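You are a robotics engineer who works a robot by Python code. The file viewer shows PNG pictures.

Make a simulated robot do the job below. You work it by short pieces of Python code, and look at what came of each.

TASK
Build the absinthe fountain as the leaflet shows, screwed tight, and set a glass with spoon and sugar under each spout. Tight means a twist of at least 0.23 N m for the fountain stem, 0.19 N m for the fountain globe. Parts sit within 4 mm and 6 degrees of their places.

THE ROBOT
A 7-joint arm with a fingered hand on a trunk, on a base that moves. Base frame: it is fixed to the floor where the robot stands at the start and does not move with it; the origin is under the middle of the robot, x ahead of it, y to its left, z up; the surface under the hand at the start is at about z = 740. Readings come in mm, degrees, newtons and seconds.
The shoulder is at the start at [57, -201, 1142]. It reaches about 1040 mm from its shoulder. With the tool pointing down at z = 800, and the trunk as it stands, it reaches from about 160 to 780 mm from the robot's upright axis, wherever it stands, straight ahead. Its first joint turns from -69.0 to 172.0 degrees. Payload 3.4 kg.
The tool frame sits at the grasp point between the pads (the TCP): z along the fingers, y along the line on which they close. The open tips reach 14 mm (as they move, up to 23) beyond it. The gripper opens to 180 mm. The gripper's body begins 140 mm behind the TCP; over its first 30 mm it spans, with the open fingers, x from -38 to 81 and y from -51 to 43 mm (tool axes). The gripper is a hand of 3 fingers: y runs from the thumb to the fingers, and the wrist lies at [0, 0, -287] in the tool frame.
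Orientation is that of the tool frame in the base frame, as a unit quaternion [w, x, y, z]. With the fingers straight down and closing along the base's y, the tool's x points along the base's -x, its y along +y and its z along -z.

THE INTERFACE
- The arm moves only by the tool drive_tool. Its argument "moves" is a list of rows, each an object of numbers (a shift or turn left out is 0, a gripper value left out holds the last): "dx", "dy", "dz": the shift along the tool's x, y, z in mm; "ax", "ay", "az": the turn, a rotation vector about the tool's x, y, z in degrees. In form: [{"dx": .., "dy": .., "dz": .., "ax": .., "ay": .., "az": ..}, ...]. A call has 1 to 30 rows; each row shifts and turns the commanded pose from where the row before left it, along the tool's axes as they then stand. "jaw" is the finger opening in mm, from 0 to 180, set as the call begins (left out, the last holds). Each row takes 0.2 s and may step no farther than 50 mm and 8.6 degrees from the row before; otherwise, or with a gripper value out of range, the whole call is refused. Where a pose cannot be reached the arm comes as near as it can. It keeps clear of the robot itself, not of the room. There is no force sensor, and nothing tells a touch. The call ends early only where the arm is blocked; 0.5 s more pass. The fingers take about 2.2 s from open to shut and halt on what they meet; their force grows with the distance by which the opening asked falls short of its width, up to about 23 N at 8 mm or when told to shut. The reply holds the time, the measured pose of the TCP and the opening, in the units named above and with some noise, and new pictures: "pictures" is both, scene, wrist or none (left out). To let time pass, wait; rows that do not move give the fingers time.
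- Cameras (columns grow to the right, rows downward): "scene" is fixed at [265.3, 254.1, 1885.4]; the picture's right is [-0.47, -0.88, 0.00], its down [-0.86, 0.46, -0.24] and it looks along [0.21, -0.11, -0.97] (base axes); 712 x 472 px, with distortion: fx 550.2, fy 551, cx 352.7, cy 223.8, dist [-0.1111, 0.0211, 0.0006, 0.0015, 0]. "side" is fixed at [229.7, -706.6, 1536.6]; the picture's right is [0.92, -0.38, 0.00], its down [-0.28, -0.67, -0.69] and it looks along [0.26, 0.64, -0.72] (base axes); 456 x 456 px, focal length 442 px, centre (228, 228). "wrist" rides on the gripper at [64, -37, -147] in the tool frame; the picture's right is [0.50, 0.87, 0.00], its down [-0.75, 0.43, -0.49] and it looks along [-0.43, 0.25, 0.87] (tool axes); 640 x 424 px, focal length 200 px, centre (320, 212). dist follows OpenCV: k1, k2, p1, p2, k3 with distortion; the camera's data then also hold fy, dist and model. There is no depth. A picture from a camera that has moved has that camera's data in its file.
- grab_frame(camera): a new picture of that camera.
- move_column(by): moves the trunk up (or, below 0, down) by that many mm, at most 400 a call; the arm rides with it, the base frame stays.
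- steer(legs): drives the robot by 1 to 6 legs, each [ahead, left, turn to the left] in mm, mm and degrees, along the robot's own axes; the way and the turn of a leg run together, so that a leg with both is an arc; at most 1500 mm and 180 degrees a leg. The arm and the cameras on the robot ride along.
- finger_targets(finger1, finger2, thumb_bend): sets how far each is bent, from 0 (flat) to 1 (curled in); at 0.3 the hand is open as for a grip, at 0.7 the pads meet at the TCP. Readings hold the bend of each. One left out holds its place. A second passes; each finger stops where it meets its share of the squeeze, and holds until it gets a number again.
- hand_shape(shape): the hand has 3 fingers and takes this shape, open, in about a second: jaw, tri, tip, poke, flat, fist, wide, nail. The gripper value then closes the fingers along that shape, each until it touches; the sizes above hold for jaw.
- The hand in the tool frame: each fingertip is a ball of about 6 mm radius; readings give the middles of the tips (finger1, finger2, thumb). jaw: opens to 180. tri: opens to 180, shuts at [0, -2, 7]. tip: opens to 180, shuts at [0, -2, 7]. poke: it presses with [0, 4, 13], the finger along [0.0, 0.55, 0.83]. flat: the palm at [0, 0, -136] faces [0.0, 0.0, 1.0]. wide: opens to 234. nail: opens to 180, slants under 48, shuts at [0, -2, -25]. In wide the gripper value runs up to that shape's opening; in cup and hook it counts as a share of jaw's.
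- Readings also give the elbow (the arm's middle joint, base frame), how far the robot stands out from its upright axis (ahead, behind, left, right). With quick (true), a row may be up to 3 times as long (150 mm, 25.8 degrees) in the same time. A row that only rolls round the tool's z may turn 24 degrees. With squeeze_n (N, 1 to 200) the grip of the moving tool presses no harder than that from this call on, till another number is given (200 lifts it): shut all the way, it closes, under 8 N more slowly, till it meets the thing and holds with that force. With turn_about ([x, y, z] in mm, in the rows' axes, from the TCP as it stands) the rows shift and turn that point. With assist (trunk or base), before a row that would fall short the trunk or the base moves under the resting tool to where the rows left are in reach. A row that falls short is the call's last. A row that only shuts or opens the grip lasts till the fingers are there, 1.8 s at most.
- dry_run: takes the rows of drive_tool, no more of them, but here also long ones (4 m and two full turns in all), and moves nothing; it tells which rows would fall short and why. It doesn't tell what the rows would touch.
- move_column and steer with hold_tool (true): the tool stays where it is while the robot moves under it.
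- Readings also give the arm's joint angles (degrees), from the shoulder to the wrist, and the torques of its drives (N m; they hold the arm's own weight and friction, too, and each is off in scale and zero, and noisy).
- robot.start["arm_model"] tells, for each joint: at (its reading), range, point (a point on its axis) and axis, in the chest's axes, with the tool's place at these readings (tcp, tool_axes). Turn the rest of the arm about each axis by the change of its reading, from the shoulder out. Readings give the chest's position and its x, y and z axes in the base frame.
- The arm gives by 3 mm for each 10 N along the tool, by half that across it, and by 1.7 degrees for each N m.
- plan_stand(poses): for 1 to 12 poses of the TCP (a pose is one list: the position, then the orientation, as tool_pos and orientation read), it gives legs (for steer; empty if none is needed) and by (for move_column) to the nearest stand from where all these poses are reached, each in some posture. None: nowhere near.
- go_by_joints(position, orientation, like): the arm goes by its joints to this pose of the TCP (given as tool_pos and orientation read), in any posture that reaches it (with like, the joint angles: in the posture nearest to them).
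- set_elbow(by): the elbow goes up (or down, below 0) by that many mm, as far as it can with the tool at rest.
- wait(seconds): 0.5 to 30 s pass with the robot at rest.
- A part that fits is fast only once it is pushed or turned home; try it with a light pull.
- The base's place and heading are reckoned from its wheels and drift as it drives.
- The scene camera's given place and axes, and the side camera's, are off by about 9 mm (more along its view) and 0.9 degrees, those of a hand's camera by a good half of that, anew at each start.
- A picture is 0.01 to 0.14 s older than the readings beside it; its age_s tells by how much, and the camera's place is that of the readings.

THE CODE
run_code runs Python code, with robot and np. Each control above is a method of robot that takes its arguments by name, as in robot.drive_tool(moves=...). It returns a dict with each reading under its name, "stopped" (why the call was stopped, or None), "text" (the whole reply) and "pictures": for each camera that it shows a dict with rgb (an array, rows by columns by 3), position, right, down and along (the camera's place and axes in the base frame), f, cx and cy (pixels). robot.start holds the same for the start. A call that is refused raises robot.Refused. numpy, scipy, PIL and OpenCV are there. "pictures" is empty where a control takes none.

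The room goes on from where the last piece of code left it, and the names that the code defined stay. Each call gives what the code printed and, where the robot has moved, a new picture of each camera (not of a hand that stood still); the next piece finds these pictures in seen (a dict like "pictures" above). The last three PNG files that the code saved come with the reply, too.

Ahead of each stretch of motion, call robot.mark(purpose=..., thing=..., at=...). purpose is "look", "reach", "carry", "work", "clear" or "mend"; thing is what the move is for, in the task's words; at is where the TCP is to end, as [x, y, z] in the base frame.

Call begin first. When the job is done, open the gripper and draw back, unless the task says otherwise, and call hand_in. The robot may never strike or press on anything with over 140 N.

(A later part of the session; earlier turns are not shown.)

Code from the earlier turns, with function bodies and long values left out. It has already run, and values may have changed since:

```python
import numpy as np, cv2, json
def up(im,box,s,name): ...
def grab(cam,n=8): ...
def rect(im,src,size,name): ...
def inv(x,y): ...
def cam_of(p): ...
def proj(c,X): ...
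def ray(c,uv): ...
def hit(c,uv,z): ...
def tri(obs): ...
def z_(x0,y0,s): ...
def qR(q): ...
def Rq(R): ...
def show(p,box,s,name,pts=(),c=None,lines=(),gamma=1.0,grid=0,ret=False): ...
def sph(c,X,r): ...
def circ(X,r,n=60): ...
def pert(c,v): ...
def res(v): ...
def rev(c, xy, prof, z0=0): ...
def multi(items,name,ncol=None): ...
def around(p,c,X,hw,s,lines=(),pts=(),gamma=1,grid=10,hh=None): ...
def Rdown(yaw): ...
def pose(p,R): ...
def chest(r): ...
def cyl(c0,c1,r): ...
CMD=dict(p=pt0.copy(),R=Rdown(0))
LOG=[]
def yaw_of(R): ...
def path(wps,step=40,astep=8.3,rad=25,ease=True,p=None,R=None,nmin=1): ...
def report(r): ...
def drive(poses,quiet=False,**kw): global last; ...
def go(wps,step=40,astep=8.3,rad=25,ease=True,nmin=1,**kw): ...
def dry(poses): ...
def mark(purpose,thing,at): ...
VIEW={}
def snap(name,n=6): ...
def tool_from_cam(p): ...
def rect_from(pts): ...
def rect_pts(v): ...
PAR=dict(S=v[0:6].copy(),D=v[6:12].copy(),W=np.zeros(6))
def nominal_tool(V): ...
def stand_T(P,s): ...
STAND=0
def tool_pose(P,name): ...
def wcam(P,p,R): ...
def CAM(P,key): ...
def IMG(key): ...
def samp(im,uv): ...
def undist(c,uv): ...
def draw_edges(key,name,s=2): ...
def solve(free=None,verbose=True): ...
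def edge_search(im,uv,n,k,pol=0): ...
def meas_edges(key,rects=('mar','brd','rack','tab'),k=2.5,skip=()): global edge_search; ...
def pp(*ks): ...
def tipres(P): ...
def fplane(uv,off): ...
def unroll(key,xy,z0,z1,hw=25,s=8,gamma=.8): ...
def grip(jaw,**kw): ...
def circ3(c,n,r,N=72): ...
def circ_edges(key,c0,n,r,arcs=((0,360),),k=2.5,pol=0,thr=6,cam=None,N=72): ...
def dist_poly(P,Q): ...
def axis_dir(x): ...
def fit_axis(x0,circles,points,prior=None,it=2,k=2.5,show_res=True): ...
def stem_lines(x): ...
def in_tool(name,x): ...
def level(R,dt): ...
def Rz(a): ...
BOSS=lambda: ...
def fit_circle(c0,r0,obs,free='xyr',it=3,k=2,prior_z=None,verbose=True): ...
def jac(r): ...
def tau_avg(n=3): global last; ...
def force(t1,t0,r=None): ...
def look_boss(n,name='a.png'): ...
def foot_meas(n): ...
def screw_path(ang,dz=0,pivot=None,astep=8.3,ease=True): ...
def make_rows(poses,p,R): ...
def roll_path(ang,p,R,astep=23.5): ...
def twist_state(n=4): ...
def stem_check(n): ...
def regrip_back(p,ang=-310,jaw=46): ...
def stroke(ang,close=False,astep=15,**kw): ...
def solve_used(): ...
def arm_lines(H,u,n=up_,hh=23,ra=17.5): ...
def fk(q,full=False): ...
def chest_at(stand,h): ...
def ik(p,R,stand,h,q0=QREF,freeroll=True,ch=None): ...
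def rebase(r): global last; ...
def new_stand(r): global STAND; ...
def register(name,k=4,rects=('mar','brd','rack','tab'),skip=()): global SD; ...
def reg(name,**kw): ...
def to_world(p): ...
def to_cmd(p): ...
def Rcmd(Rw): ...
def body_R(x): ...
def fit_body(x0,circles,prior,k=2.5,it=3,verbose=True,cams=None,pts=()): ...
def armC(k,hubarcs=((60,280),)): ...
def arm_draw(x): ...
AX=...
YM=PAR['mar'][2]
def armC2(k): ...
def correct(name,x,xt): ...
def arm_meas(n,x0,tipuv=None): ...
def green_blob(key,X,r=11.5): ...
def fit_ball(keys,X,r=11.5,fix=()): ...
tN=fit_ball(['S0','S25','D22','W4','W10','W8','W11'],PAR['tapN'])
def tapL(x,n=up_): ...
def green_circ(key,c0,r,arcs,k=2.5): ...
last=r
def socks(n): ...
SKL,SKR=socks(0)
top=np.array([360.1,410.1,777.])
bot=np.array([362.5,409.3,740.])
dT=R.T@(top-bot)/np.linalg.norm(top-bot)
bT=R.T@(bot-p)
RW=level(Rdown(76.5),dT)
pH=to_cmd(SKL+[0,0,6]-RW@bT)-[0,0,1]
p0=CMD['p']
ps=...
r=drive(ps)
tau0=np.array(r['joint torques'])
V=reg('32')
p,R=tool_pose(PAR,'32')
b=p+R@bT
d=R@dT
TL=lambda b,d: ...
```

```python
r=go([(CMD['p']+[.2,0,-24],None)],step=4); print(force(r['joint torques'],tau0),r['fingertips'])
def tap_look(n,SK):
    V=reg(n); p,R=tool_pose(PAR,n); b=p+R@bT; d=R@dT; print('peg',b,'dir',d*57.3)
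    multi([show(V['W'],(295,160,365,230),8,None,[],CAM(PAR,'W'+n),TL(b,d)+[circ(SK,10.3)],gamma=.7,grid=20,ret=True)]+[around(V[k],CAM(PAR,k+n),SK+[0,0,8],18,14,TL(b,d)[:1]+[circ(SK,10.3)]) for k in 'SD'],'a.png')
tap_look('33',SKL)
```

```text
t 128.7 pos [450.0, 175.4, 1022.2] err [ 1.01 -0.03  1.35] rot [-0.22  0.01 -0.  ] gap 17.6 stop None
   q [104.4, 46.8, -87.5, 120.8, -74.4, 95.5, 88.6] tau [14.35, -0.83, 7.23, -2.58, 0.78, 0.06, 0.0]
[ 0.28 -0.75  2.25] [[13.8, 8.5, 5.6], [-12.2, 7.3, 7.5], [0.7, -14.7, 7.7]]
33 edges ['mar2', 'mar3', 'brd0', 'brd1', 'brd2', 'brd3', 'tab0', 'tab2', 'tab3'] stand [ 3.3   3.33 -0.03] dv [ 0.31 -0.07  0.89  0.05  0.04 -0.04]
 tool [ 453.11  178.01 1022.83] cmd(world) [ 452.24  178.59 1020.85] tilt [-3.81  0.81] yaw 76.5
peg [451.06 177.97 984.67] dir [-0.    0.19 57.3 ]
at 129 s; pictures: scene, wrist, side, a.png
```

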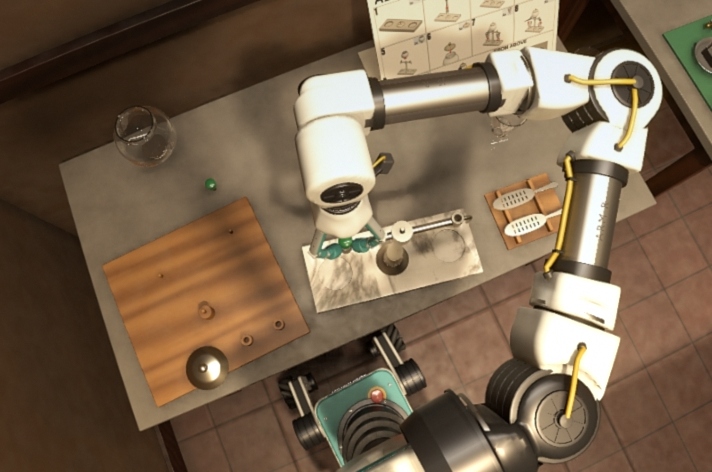

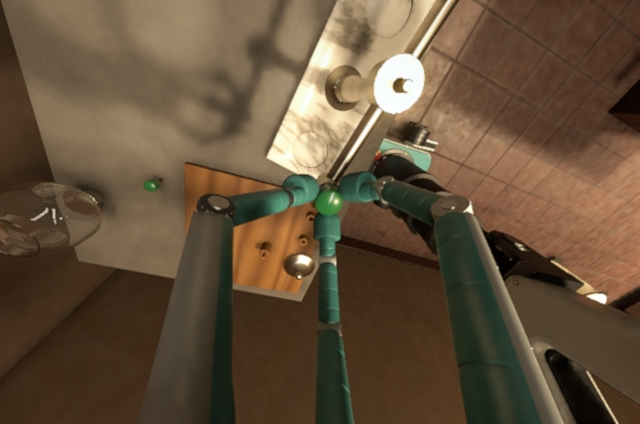

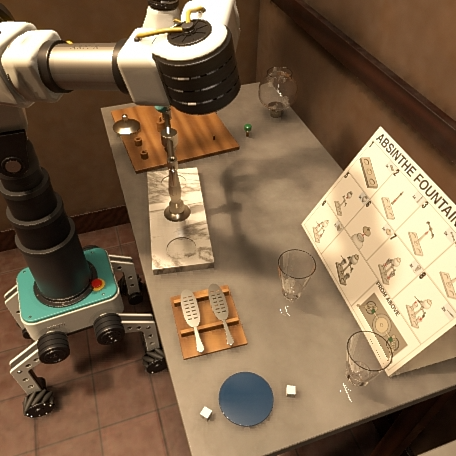

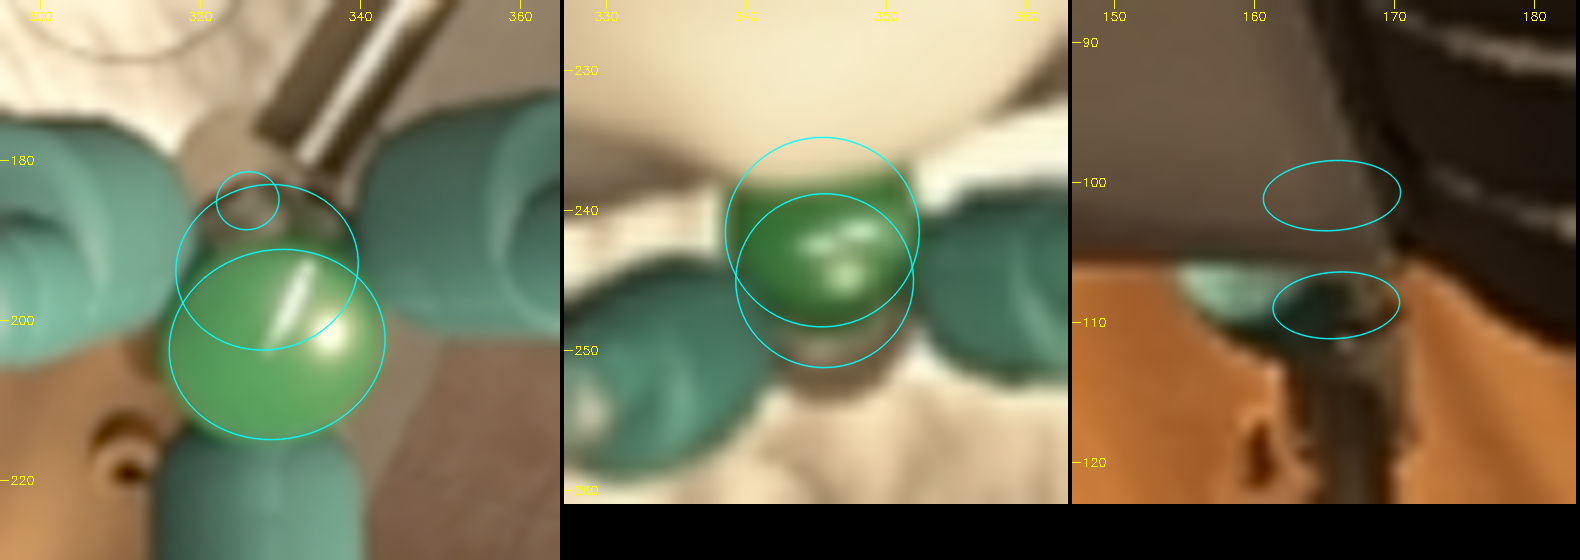

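```python
mark('work','tap',CMD['p']+[0,0,-4])
r=go([(CMD['p']+[-.3,.8,-4],None)],step=1.5); print(force(tau_avg(2),tau0),r['fingertips'])
tap_look('34',SKL)
```

```text
t 129.6 pos [450.6, 176.3, 1019.0] err [1.91 0.07 2.15] rot [-0.22  0.01 -0.  ] gap 17.7 stop None
   q [104.0, 46.7, -87.7, 121.0, -74.8, 95.2, 88.7] tau [14.77, -1.19, 6.05, -1.08, 0.79, 0.05, -0.03]
[ 0.98 -0.66  3.3 ] [[13.8, 7.6, 7.0], [-12.0, 7.2, 6.2], [0.6, -14.1, 8.2]]
34 edges ['mar2', 'mar3', 'brd0', 'brd1', 'brd2', 'brd3', 'tab0', 'tab2', 'tab3'] stand [ 3.3   3.31 -0.03] dv [ 0.02 -0.35 -0.11  0.01  0.1  -0.02]
 tool [ 453.    178.55 1019.02] cmd(world) [ 451.93  179.35 1016.85] tilt [-3.79  0.81] yaw 76.5
peg [450.96 178.51 980.86] dir [-0.03  0.18 57.3 ]
at 130 s; pictures: scene, wrist, side, a.png
```

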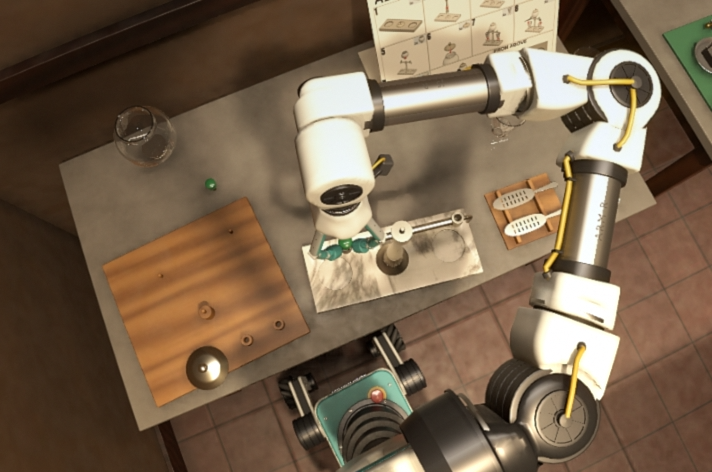

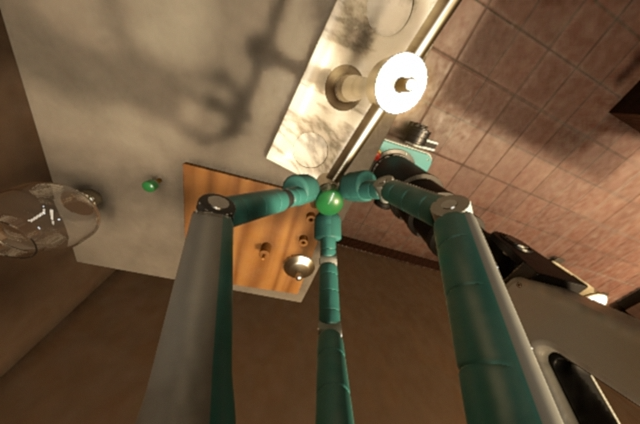

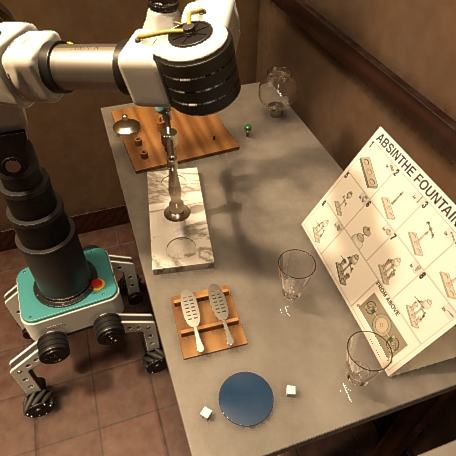

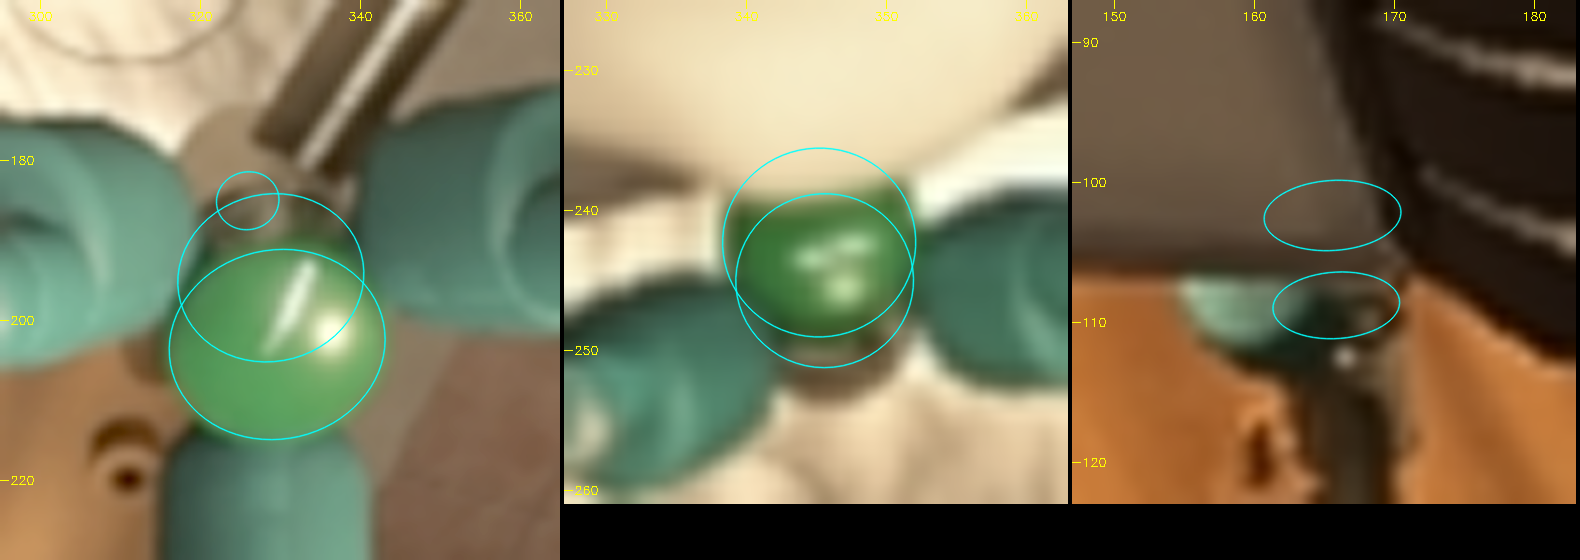

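```python
multi([around(VIEW[n]['D'],CAM(PAR,'D'+n),SKR+[0,30,0],14,14,[circ(SKR,10.3)],hh=30) for n in('32','33','34')],'a.png')
for n in('32','33','34'):
    fit_circle([*AX,1000.7],17.5,[('W'+n,[(0,360)],-1),('S'+n,[(0,360)],-1)],'xyz'); fit_circle(SKR,10.3,[('S'+n,[(0,360)],0)],'xy')
multi([show(VIEW[n]['W'],(305,150,365,230),8,None,gamma=.6,grid=10,ret=True) for n in('32','33','34')],'b.png')
```

```text
[ 428.39   87.47 1003.84   17.5 ] sd [0.06 0.05 0.17] [(72, 0.22, 0.26), (68, 0.04, 0.32)]
[ 402.66   -7.18 1001.7    10.3 ] sd [0.18 0.24] [(44, -0.38, 0.59)]
[ 428.04   86.07 1002.53   17.5 ] sd [0.06 0.04 0.16] [(72, 0.27, 0.28), (67, 0.09, 0.35)]
[ 407.6    -2.74 1001.7    10.3 ] sd [0.24 0.2 ] [(39, -0.39, 0.61)]
[ 428.34   86.6  1002.89   17.5 ] sd [0.07 0.05 0.16] [(72, 0.29, 0.28), (69, 0.05, 0.44)]
[ 402.19   -3.73 1001.7    10.3 ] sd [0.14 0.17] [(48, -0.32, 0.42)]
at 130 s; pictures: a.png, b.png
```

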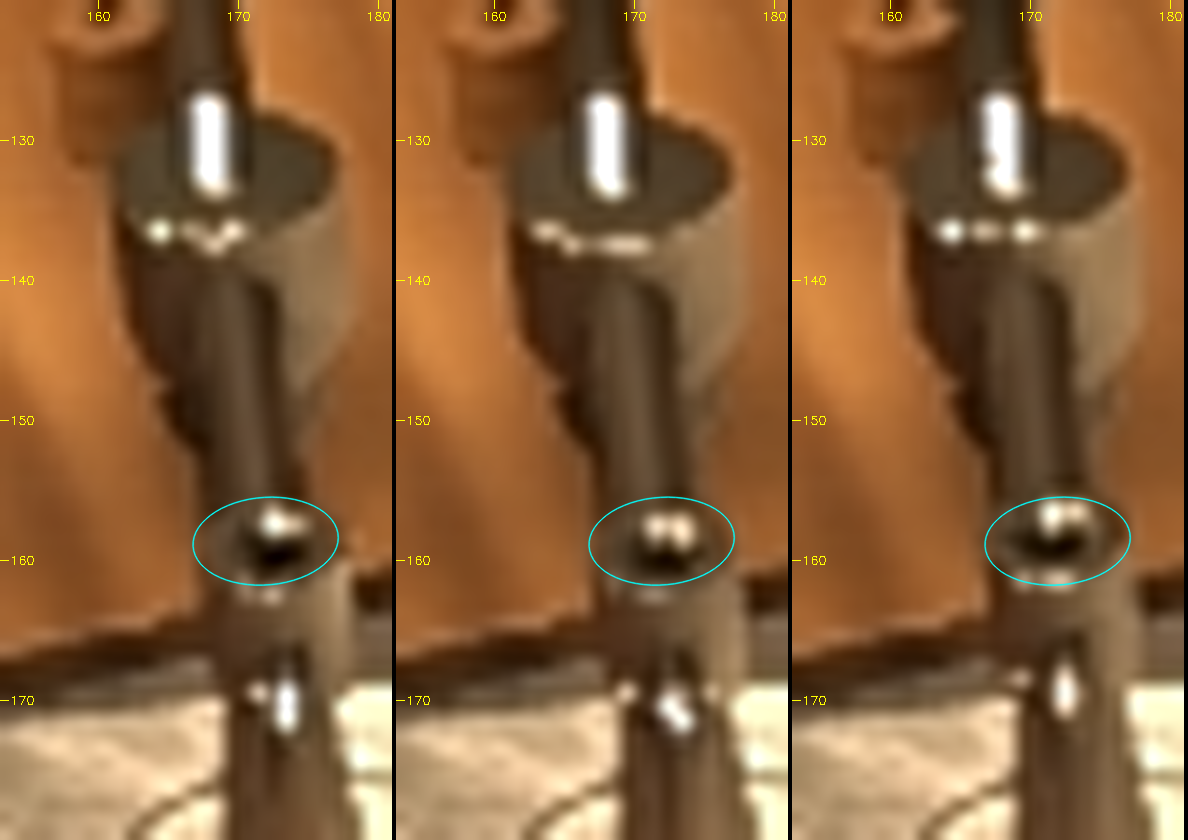

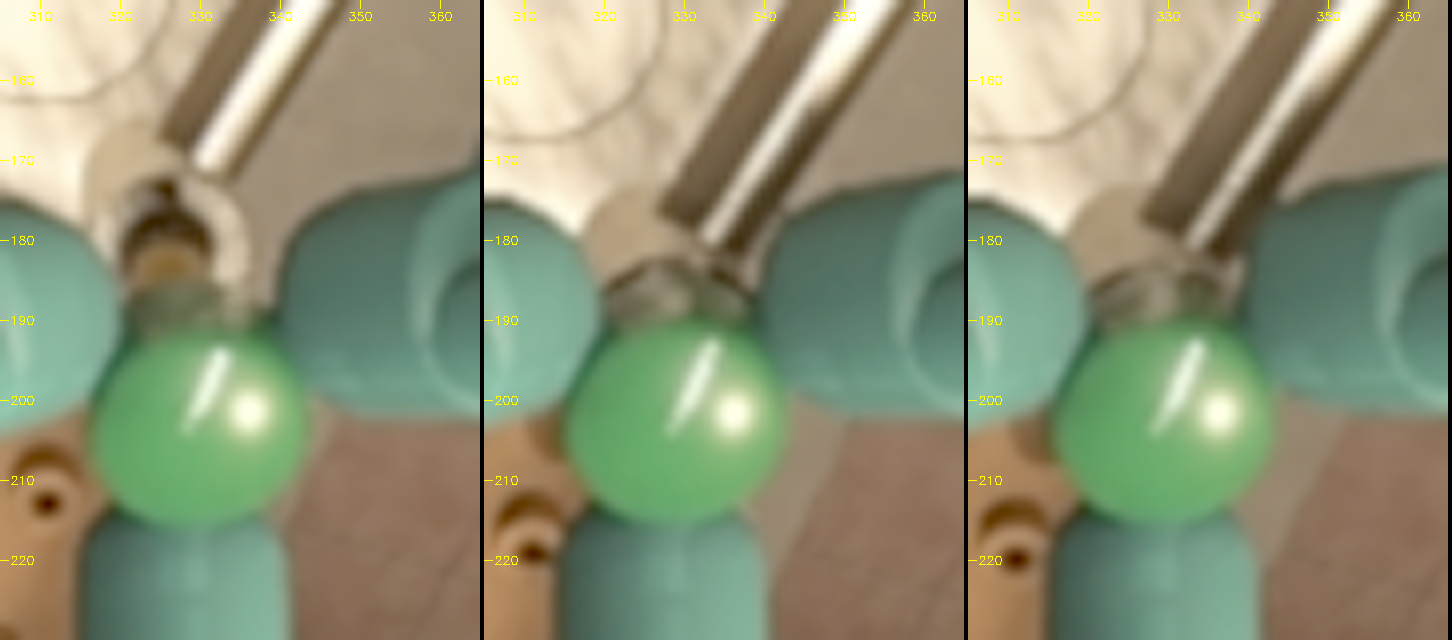

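```python
r=go([(CMD['p']+[-.2,.2,-2.5],None)],step=1.3); print(force(tau_avg(2),tau0),r['fingertips'])
tap_look('35',SKL)
multi([show(VIEW[n]['W'],(305,150,365,230),8,None,gamma=.6,grid=10,ret=True) for n in('34','35')]+[around(VIEW[n]['D'],CAM(PAR,'D'+n),SKR+[0,30,0],12,12,[circ(SKR,10.3)],hh=27) for n in('34','35')],'b.png')
```

```text
t 131.0 pos [449.2, 176.2, 1017.4] err [ 0.71 -0.23  3.05] rot [-0.15 -0.08 -0.  ] gap 18.2 stop None
   q [103.7, 46.8, -87.8, 121.2, -75.2, 94.9, 88.8] tau [13.7, -0.25, 6.04, -1.95, 0.79, 0.57, 0.12]
[1.41 0.83 3.6 ] [[13.8, 7.6, 7.0], [-12.4, 6.4, 6.9], [0.1, -14.3, 6.9]]
35 edges ['mar2', 'mar3', 'brd0', 'brd1', 'brd2', 'brd3', 'tab0', 'tab2', 'tab3'] stand [ 3.33  3.23 -0.03] dv [ 0.25 -0.57  0.07 -0.09  0.12  0.05]
 tool [ 452.25  178.84 1015.97] cmd(world) [ 451.77  179.5  1014.35] tilt [-3.76  0.82] yaw 76.6
peg [450.23 178.81 977.81] dir [-0.05  0.17 57.3 ]
at 132 s; pictures: scene, wrist, side, a.png, b.png
```

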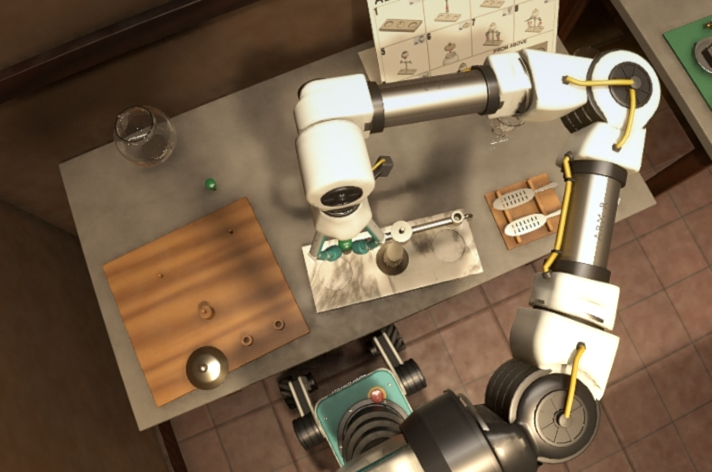

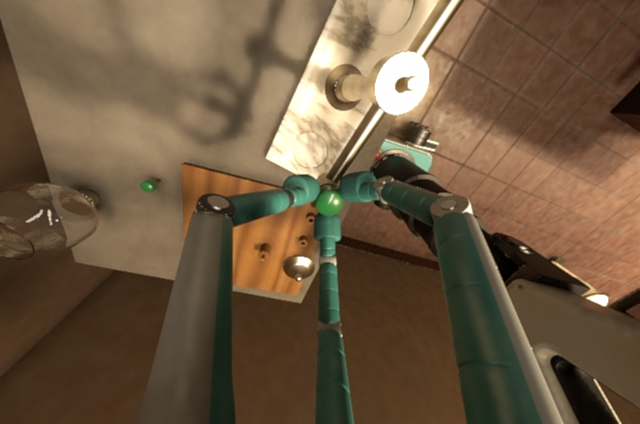

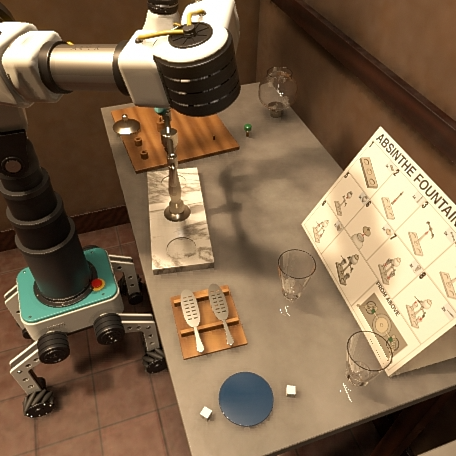

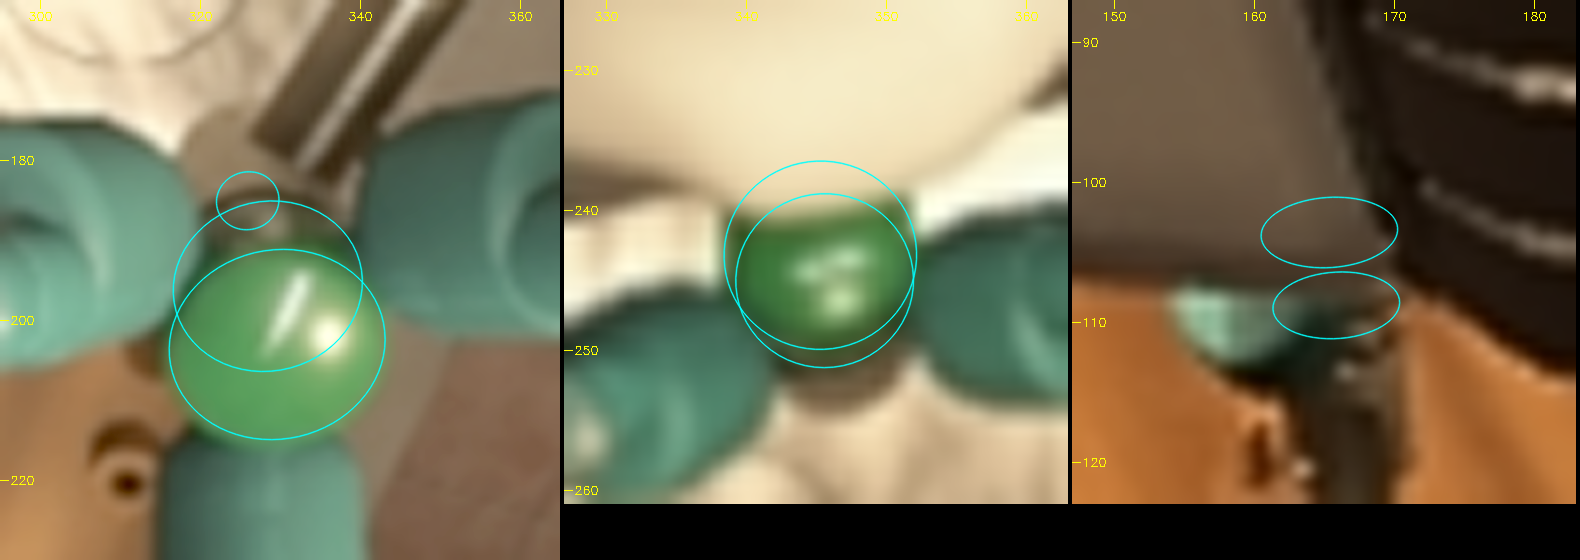

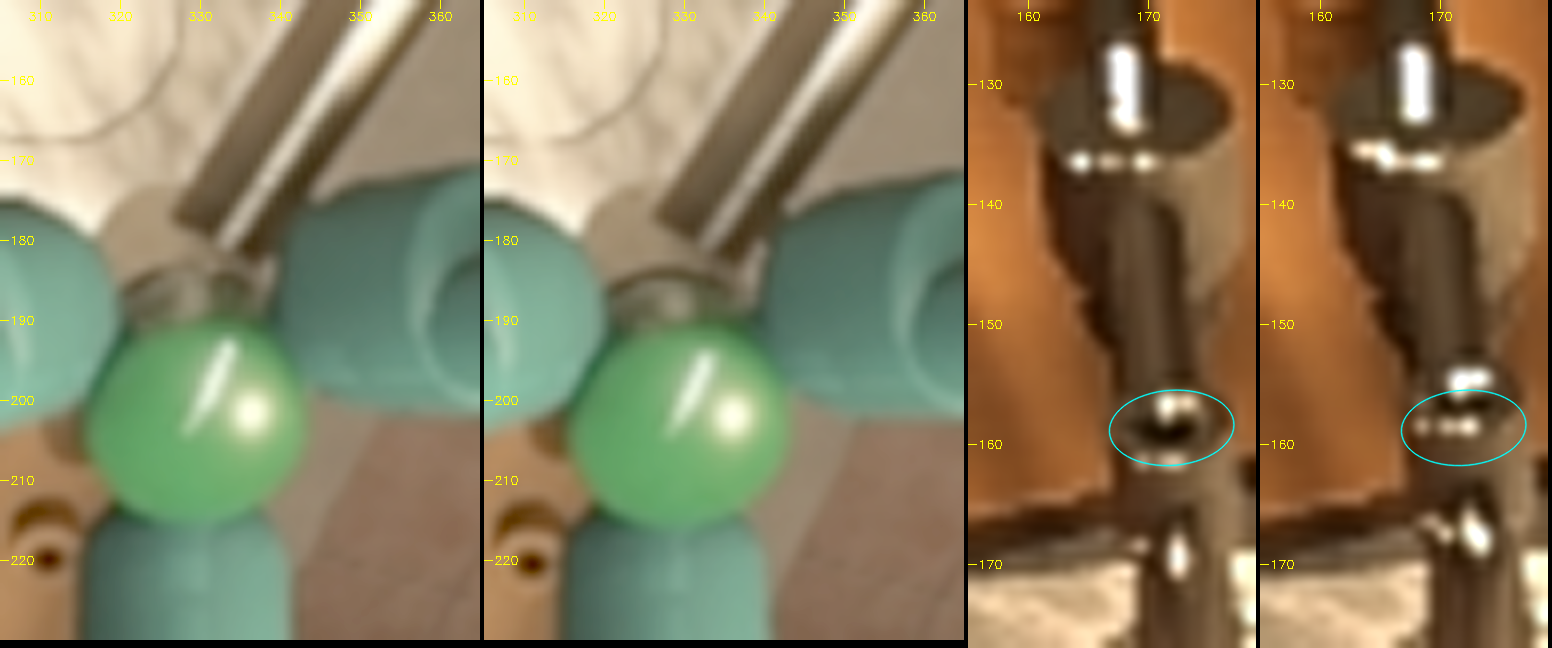

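```python
c=CAM(PAR,'W24'); s0=np.array([499.95,374.9,812.9])
for d in(14,16,18,20,22):
    print(d,[np.round(proj(c,circ(s0-[0,0,d],r))[:,0].max(),1) for r in(4.5,5,5.5,6.3)], 'observed 407.3')
p0=CMD['p']
mark('clear','tap',p0+[0,0,50])
r=go([(p0+[0,0,4.5],None)],step=2.3,quiet=True); r=grip(44)
p0=CMD['p']; pT=to_cmd([745.9,353.8,778]); RT=Rcmd(Rdown(76.5))
ps=path([(p0+[0,0,50],None),(pT+[-170,-100,260],RT),(pT+[0,0,110],None),(pT+[0,0,30],None)],step=42,rad=40); print(len(ps)); d=dry(ps)
V=snap('36'); V['stand']=STAND
multi([show(VIEW[n]['W'],(305,150,365,230),8,None,gamma=.6,grid=10,ret=True) for n in('36',)]+[around(VIEW[n]['D'],CAM(PAR,'D'+n),SKR+[0,30,0],12,12,[circ(SKR,10.3)],hh=27) for n in('32','36')],'b.png')
```

```text
14 [np.float64(409.3), np.float64(410.1), np.float64(410.9), np.float64(412.1)] observed 407.3
16 [np.float64(408.2), np.float64(408.9), np.float64(409.7), np.float64(410.9)] observed 407.3
18 [np.float64(407.1), np.float64(407.8), np.float64(408.6), np.float64(409.8)] observed 407.3
20 [np.float64(406.0), np.float64(406.7), np.float64(407.4), np.float64(408.6)] observed 407.3
22 [np.float64(404.9), np.float64(405.6), np.float64(406.4), np.float64(407.5)] observed 407.3
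t 133.8 pos [449.6, 176.0, 1019.3] err [ 1.11 -0.43  0.45] rot [-0.22  0.01 -0.  ] gap 44.1 stop None
   q [104.0, 46.7, -87.6, 121.0, -74.7, 95.3, 88.9] tau [15.54, -0.77, 6.96, -2.65, 0.88, 0.15, -0.03]
   [[26.0, 14.1, 6.8], [-23.4, 13.5, 7.1], [-0.6, -27.9, 6.7]] [0.6, 0.6, 0.6]
13
every row is in reach
fingertips at the last pose, as now bent (base frame): [[724.0, 329.0, 802.0], [735.0, 376.0, 802.0], [771.0, 343.0, 802.0]]
at 134 s; pictures: scene, wrist, side, b.png
```

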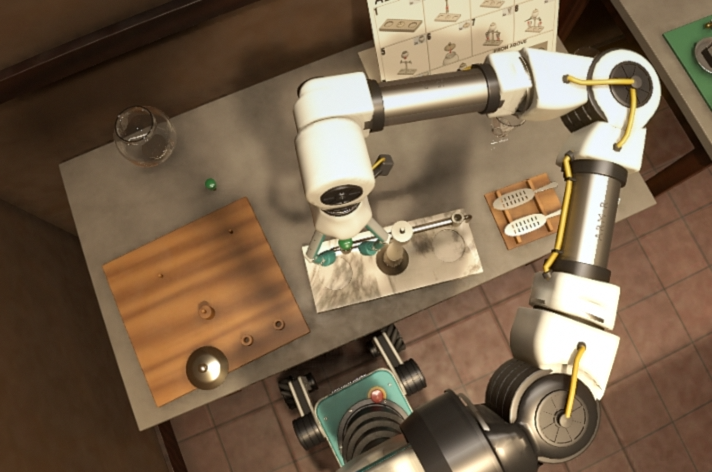

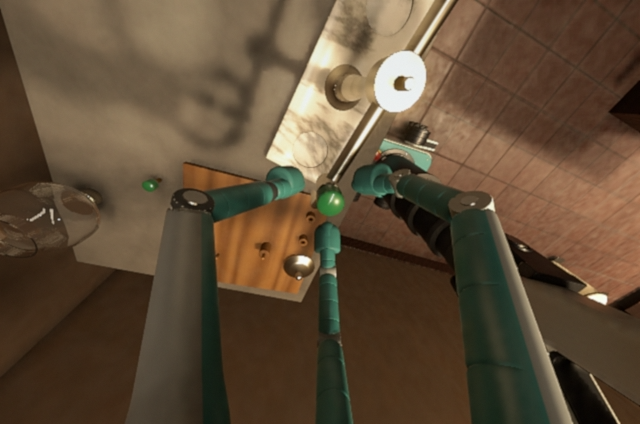

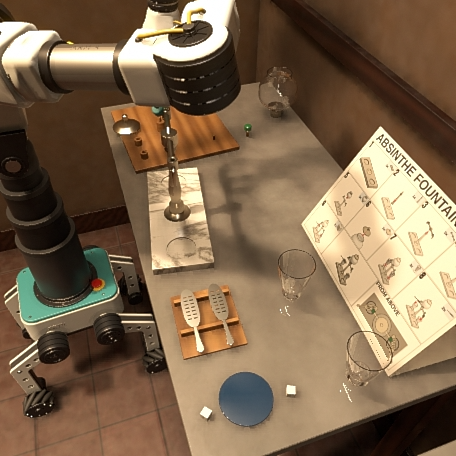

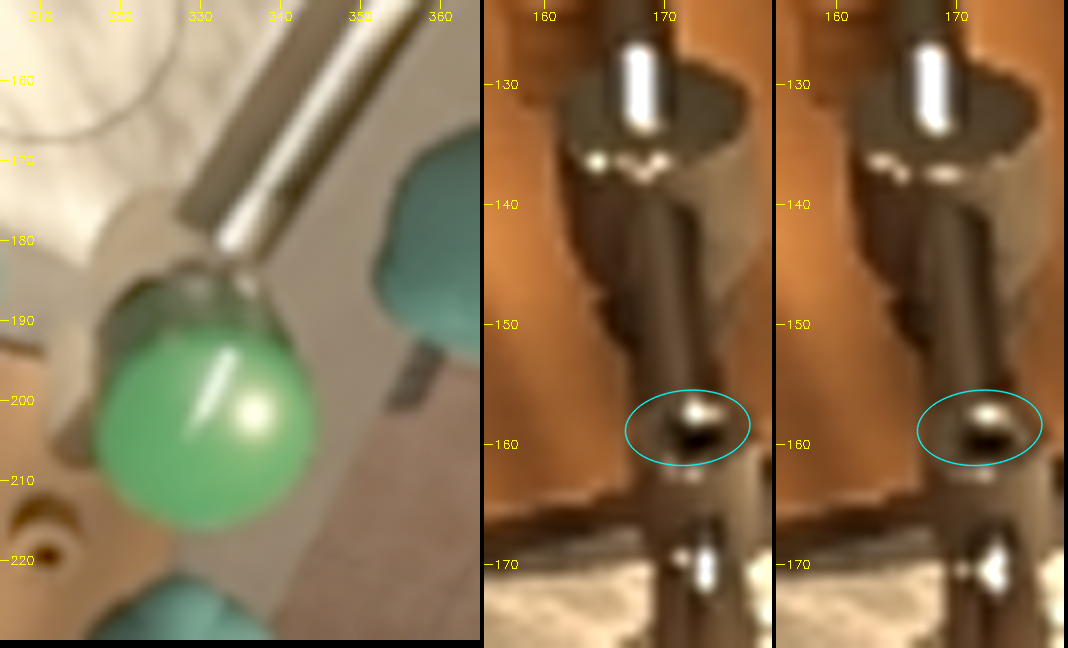

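```python
mark('reach','tap',pT)
r=drive(ps); print(r['elbow'])
V=reg('37'); g=green_circ('W37',[745.9,353.8,777],11,[(-10,190)])
show(V['W'],(280,150,380,230),10,'a.png',[],CAM(PAR,'W37'),[circ(g[:3],11),circ([*g[:2],740],4.5)],gamma=.7,grid=20)
multi([around(V[k],CAM(PAR,k+'37'),[*AX,1000],80,4,[circ(SKR,10.3),circ(SKL,10.3)],hh=60) for k in 'SD'],'b.png')
```

```text
t 136.9 pos [744.2, 352.6, 807.7] err [ 1.65  1.74 -0.3 ] rot [-0.25 -0.05  0.08] gap 44.0 stop None
   q [85.9, 3.5, -97.5, 45.7, -89.9, 79.4, 56.1] tau [22.52, 1.14, 6.0, -0.7, 0.76, 0.05, 0.07]
[504.5, 92.3, 1165.1]
37 edges ['mar2', 'mar3', 'brd0', 'brd1', 'brd2', 'brd3', 'tab2', 'tab3'] stand [ 3.33  3.21 -0.03] dv [ 0.05 -0.41 -0.55  0.   -0.    0.01]
 tool [747.08 354.12 807.32] cmd(world) [745.91 353.75 808.  ] tilt [-0.02 -0.21] yaw 76.6
Traceback (most recent call last):
  File "code67", line 4, in <module>
    V=reg('37'); g=green_circ('W37',[745.9,353.8,777],11,[(-10,190)])
                   ~~~~~~~~~~^^^^^^^^^^^^^^^^^^^^^^^^^^^^^^^^^^^^^^^^
  File "code59", line 7, in green_circ
    try: return fit_circle(c0,r,[(key,arcs,-1)],'xy',k=k)
                ~~~~~~~~~~^^^^^^^^^^^^^^^^^^^^^^^^^^^^^^^
  File "code24", line 10, in fit_circle
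    s=least_squares(res,x[idx],loss='soft_l1'); x[idx]=s.x
  File "code24", line 9, in res
    return r if sep else np.concatenate(r)
                         ~~~~~~~~~~~~~~^^^
ValueError: need at least one array to concatenate
at 137 s; pictures: scene, wrist, side
```

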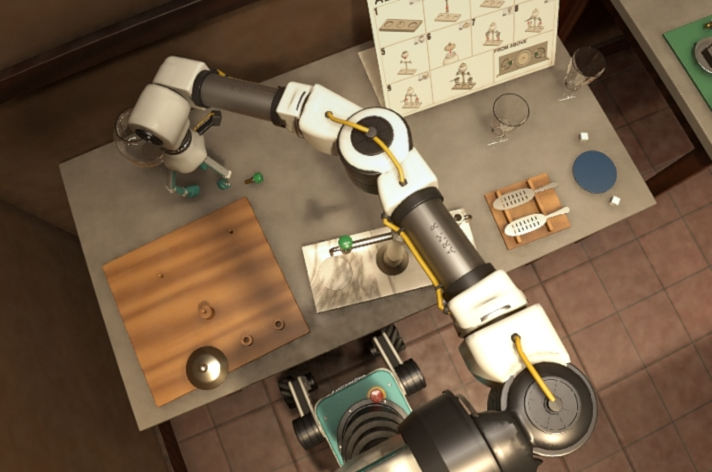

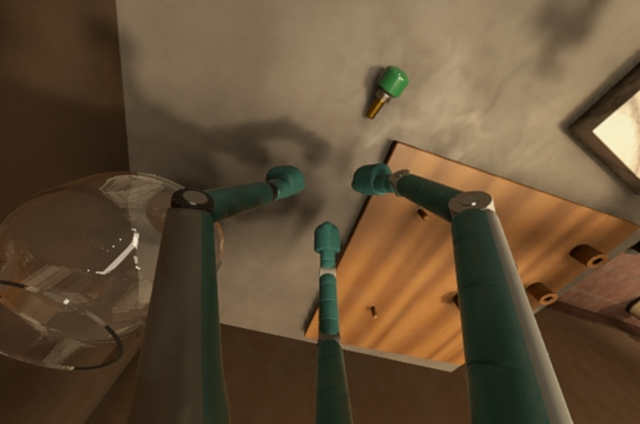

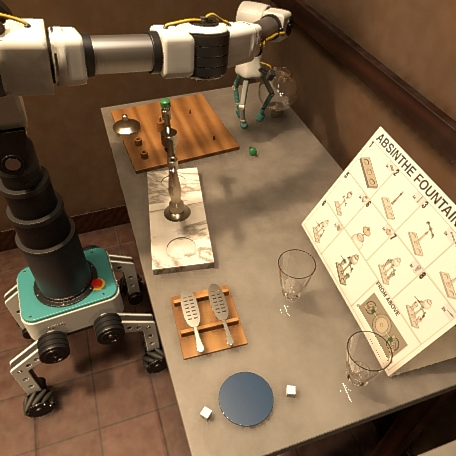

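```python
print(last['text'])
show(V['W'],(350,50,430,130),12,'a.png',grid=10,gamma=.7)
multi([show(V['S'],(235,165,275,195),16,None,grid=10,gamma=.8,ret=True),show(V['D'],(235,135,275,165),16,None,grid=10,gamma=.8,ret=True)],'b.png')
multi([show(VIEW[n]['D'],(250,55,310,125),10,None,grid=10,gamma=.7,ret=True) for n in('36','37')],'c.png')
print([(l[1]['clock'],l[1]['chest position']) for l in LOG[-4:]])
```

```text
clock: 136.9
tool_pos: [744.2, 352.6, 807.7]
orientation: [-0.001, -0.62, 0.785, -0.002]
finger_gap: 44.0
shape: jaw
bend: [0.6, 0.6, 0.6]
fingertips: [[24.7, 14.8, 7.1], [-23.4, 13.5, 7.1], [-0.6, -27.9, 6.7]]
joint angles: [85.9, 3.5, -97.5, 45.7, -89.9, 79.4, 56.1]
joint torques: [22.52, 1.14, 6.0, -0.7, 0.76, 0.05, 0.07]
elbow: [504.5, 92.3, 1165.1]
joints allow a turn about the tool's z of: [110.0, -220.0]
trunk travel left (down, up): [-327.0, 215.0]
robot x, y, heading: [88.8, 285.8, 0.1]
stands out: [754.0, 259.0, 244.0, 273.0]
chest position: [108.7, 284.1, 1217.1]
chest axes: [[0.9983, 0.0013, -0.0577], [-0.0012, 1.0, 0.0017], [0.0577, -0.0017, 0.9983]]
[(131.0, [108.2, 281.9, 1213.8]), (132.5, [108.1, 281.7, 1213.8]), (133.8, [108.1, 281.4, 1213.8]), (136.9, [108.7, 284.1, 1217.1])]
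at 137 s; pictures: a.png, b.png, c.png
```

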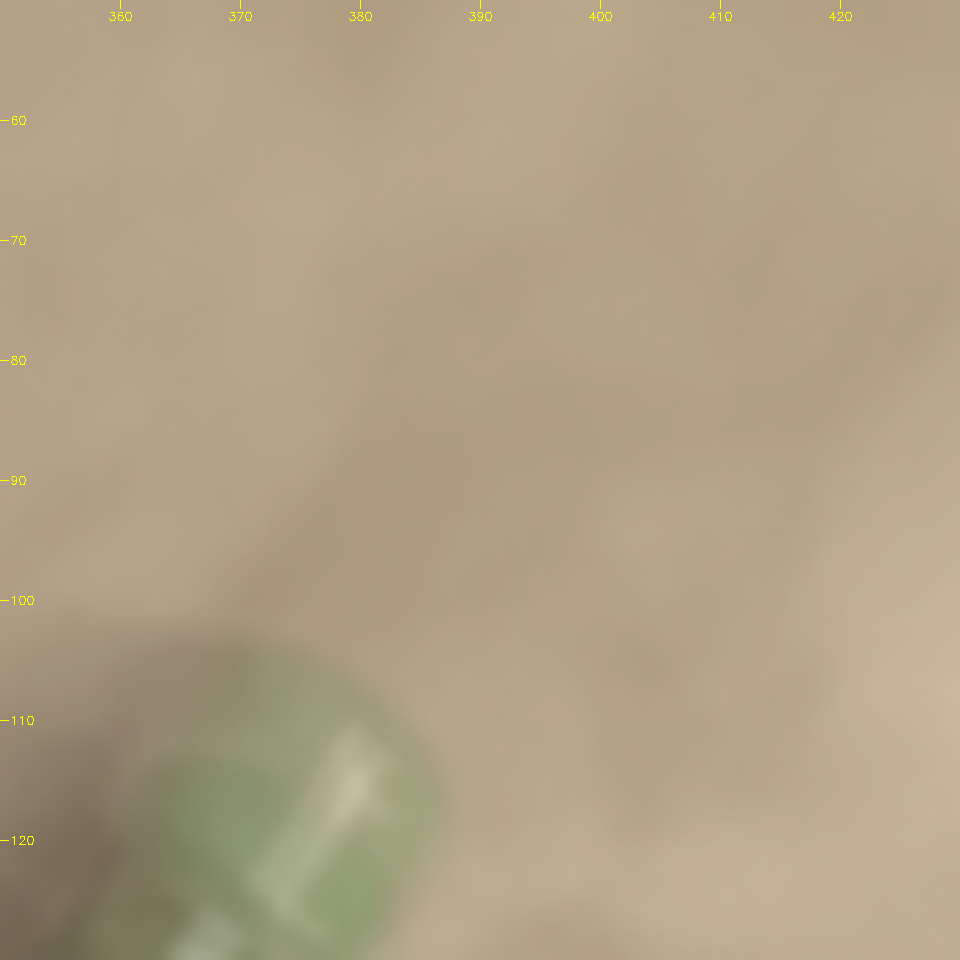

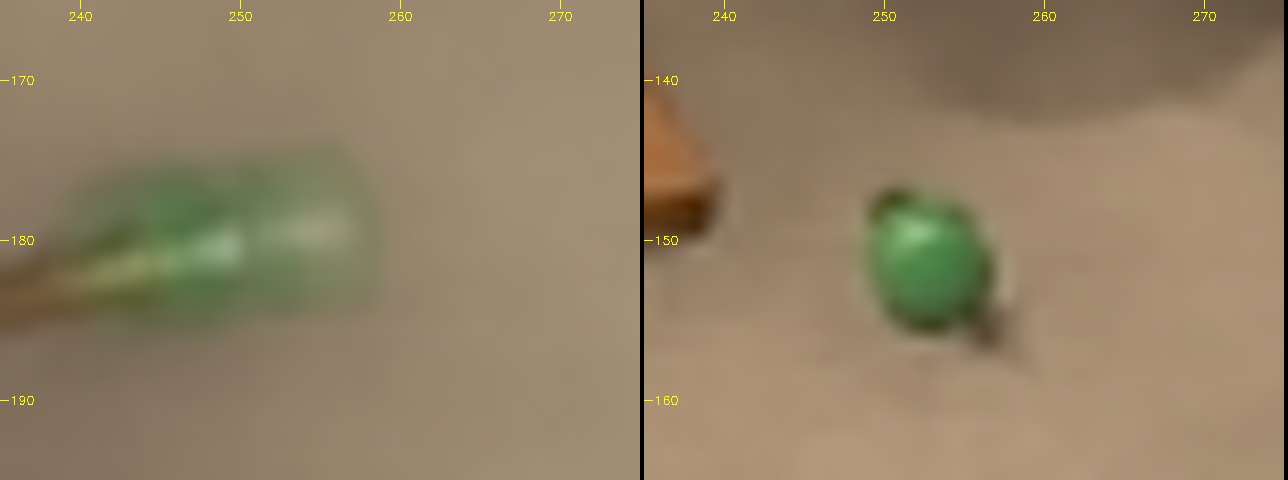

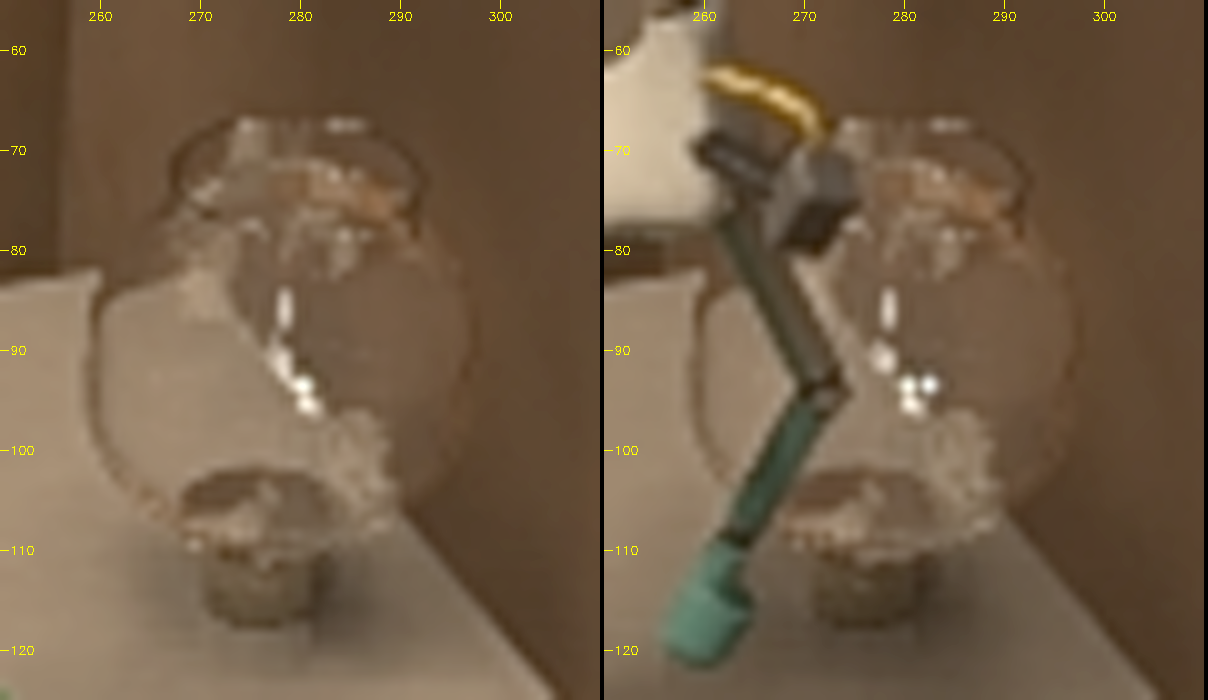

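```python
last=robot.wait(seconds=1); V=reg('38')
show(V['W'],(340,40,440,140),10,'a.png',grid=10,gamma=.7)
multi([show(V['S'],(225,160,285,200),11,None,grid=10,gamma=.8,ret=True),show(V['D'],(230,130,280,170),11,None,grid=10,gamma=.8,ret=True)],'b.png')
```

```text
38 edges ['mar2', 'mar3', 'brd0', 'brd1', 'brd2', 'brd3', 'tab2', 'tab3'] stand [ 3.34  3.18 -0.03] dv [ 0.13 -0.39 -0.57  0.02 -0.04  0.01]
 tool [747.05 354.07 807.61] cmd(world) [745.92 353.71 808.  ] tilt [ 0.03 -0.18] yaw 76.6
at 138 s; pictures: scene, wrist, side, a.png, b.png
```

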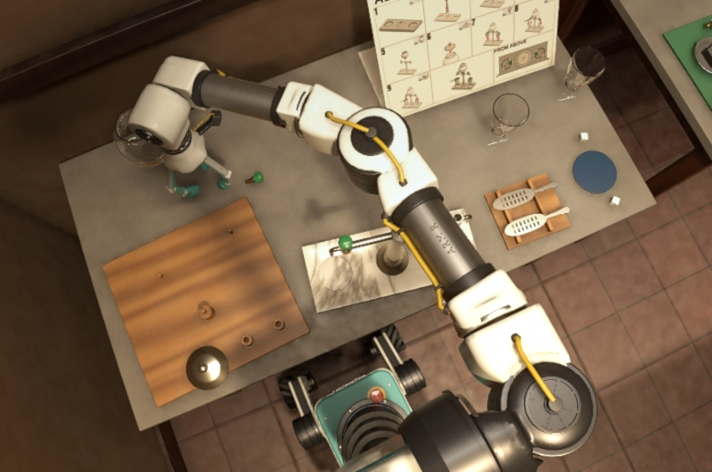

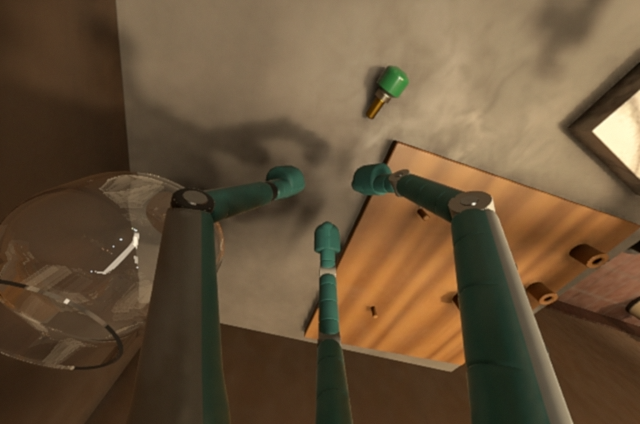

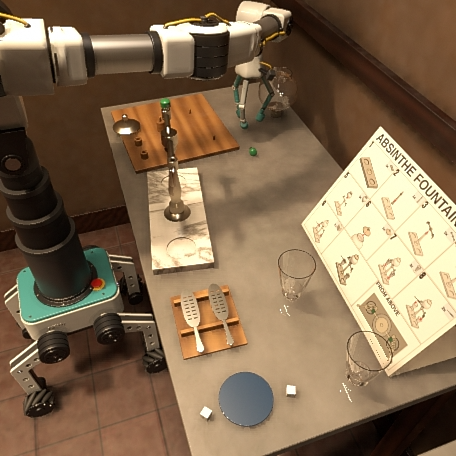

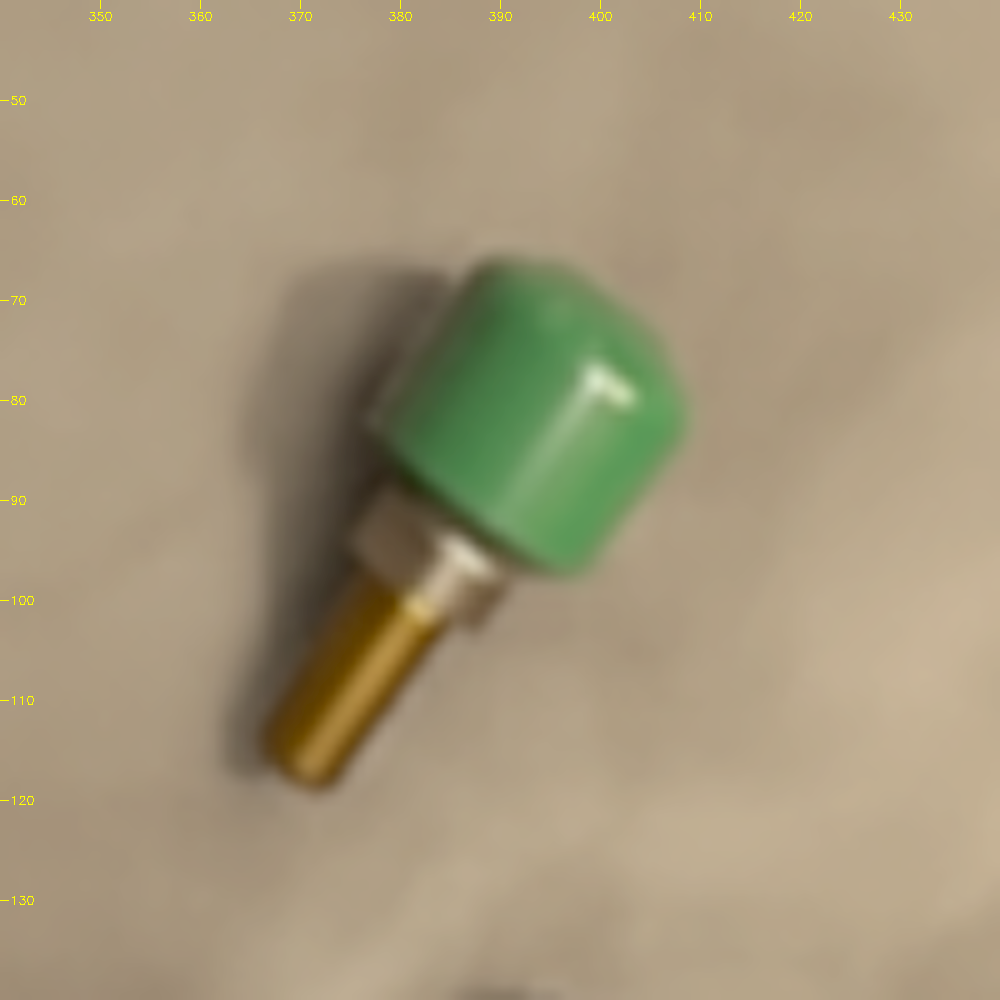

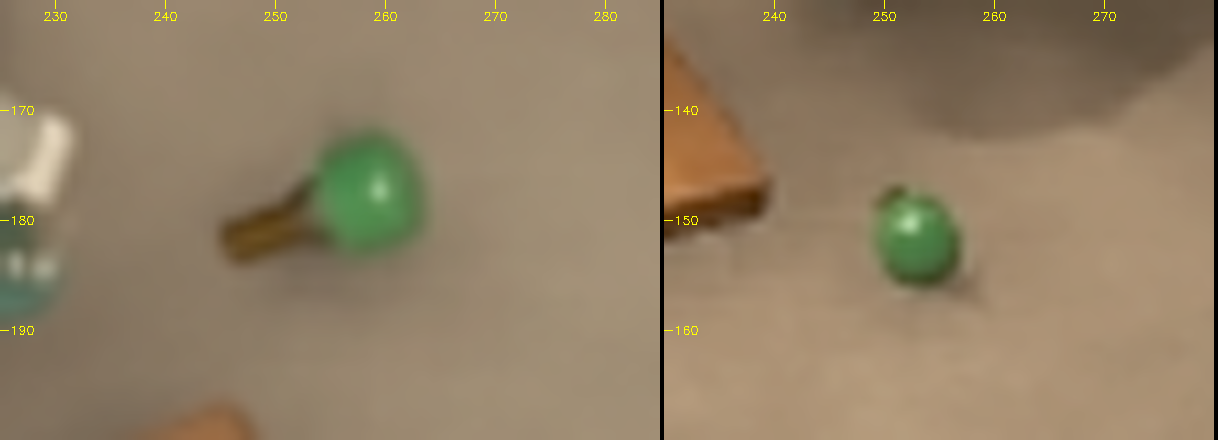

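```python
cW8,cS8,cD8=[CAM(PAR,k+'38') for k in 'WSD']
pe,e=tri([(cW8,np.array([369.6,116.3])),(cS8,np.array([245.8,182.2]))]); print('peg end',pe,e)
kc,e=tri([(cW8,np.array([393.3,81.3])),(cS8,np.array([258.5,177.7])),(cD8,np.array([253.2,152.0]))]); print('knob',kc,e)
print(hit(cW8,np.array([369.6,116.3]),743.6),hit(cW8,np.array([369.6,116.3]),750.8))
a=(kc-pe)/np.linalg.norm(kc-pe); print(a,np.linalg.norm(kc-pe))
def tap_lines(b,a): return [circ3(b+a*s,a+1e-6,r) for s,r in((0,3.7),(17.5,3.7),(17.5,7),(23,7),(23.5,11),(38,11),(42,3))]
multi([show(V['W'],(355,55,420,125),10,None,(),cW8,tap_lines(pe,a),gamma=.7,ret=True),show(V['S'],(240,165,270,190),18,None,(),cS8,tap_lines(pe,a),gamma=.8,ret=True)],'a.png')
```

```text
peg end [725.97 285.42 746.32] [-0.03  0.1   0.24 -0.14]
knob [719.49 255.67 754.34] [-0.02  0.2   0.5  -0.38  0.04 -0.02]
[725.35 285.32 743.6 ] [727.   285.36 750.8 ]
[-0.21 -0.94  0.25] 31.481311371688697
at 138 s; pictures: a.png
```

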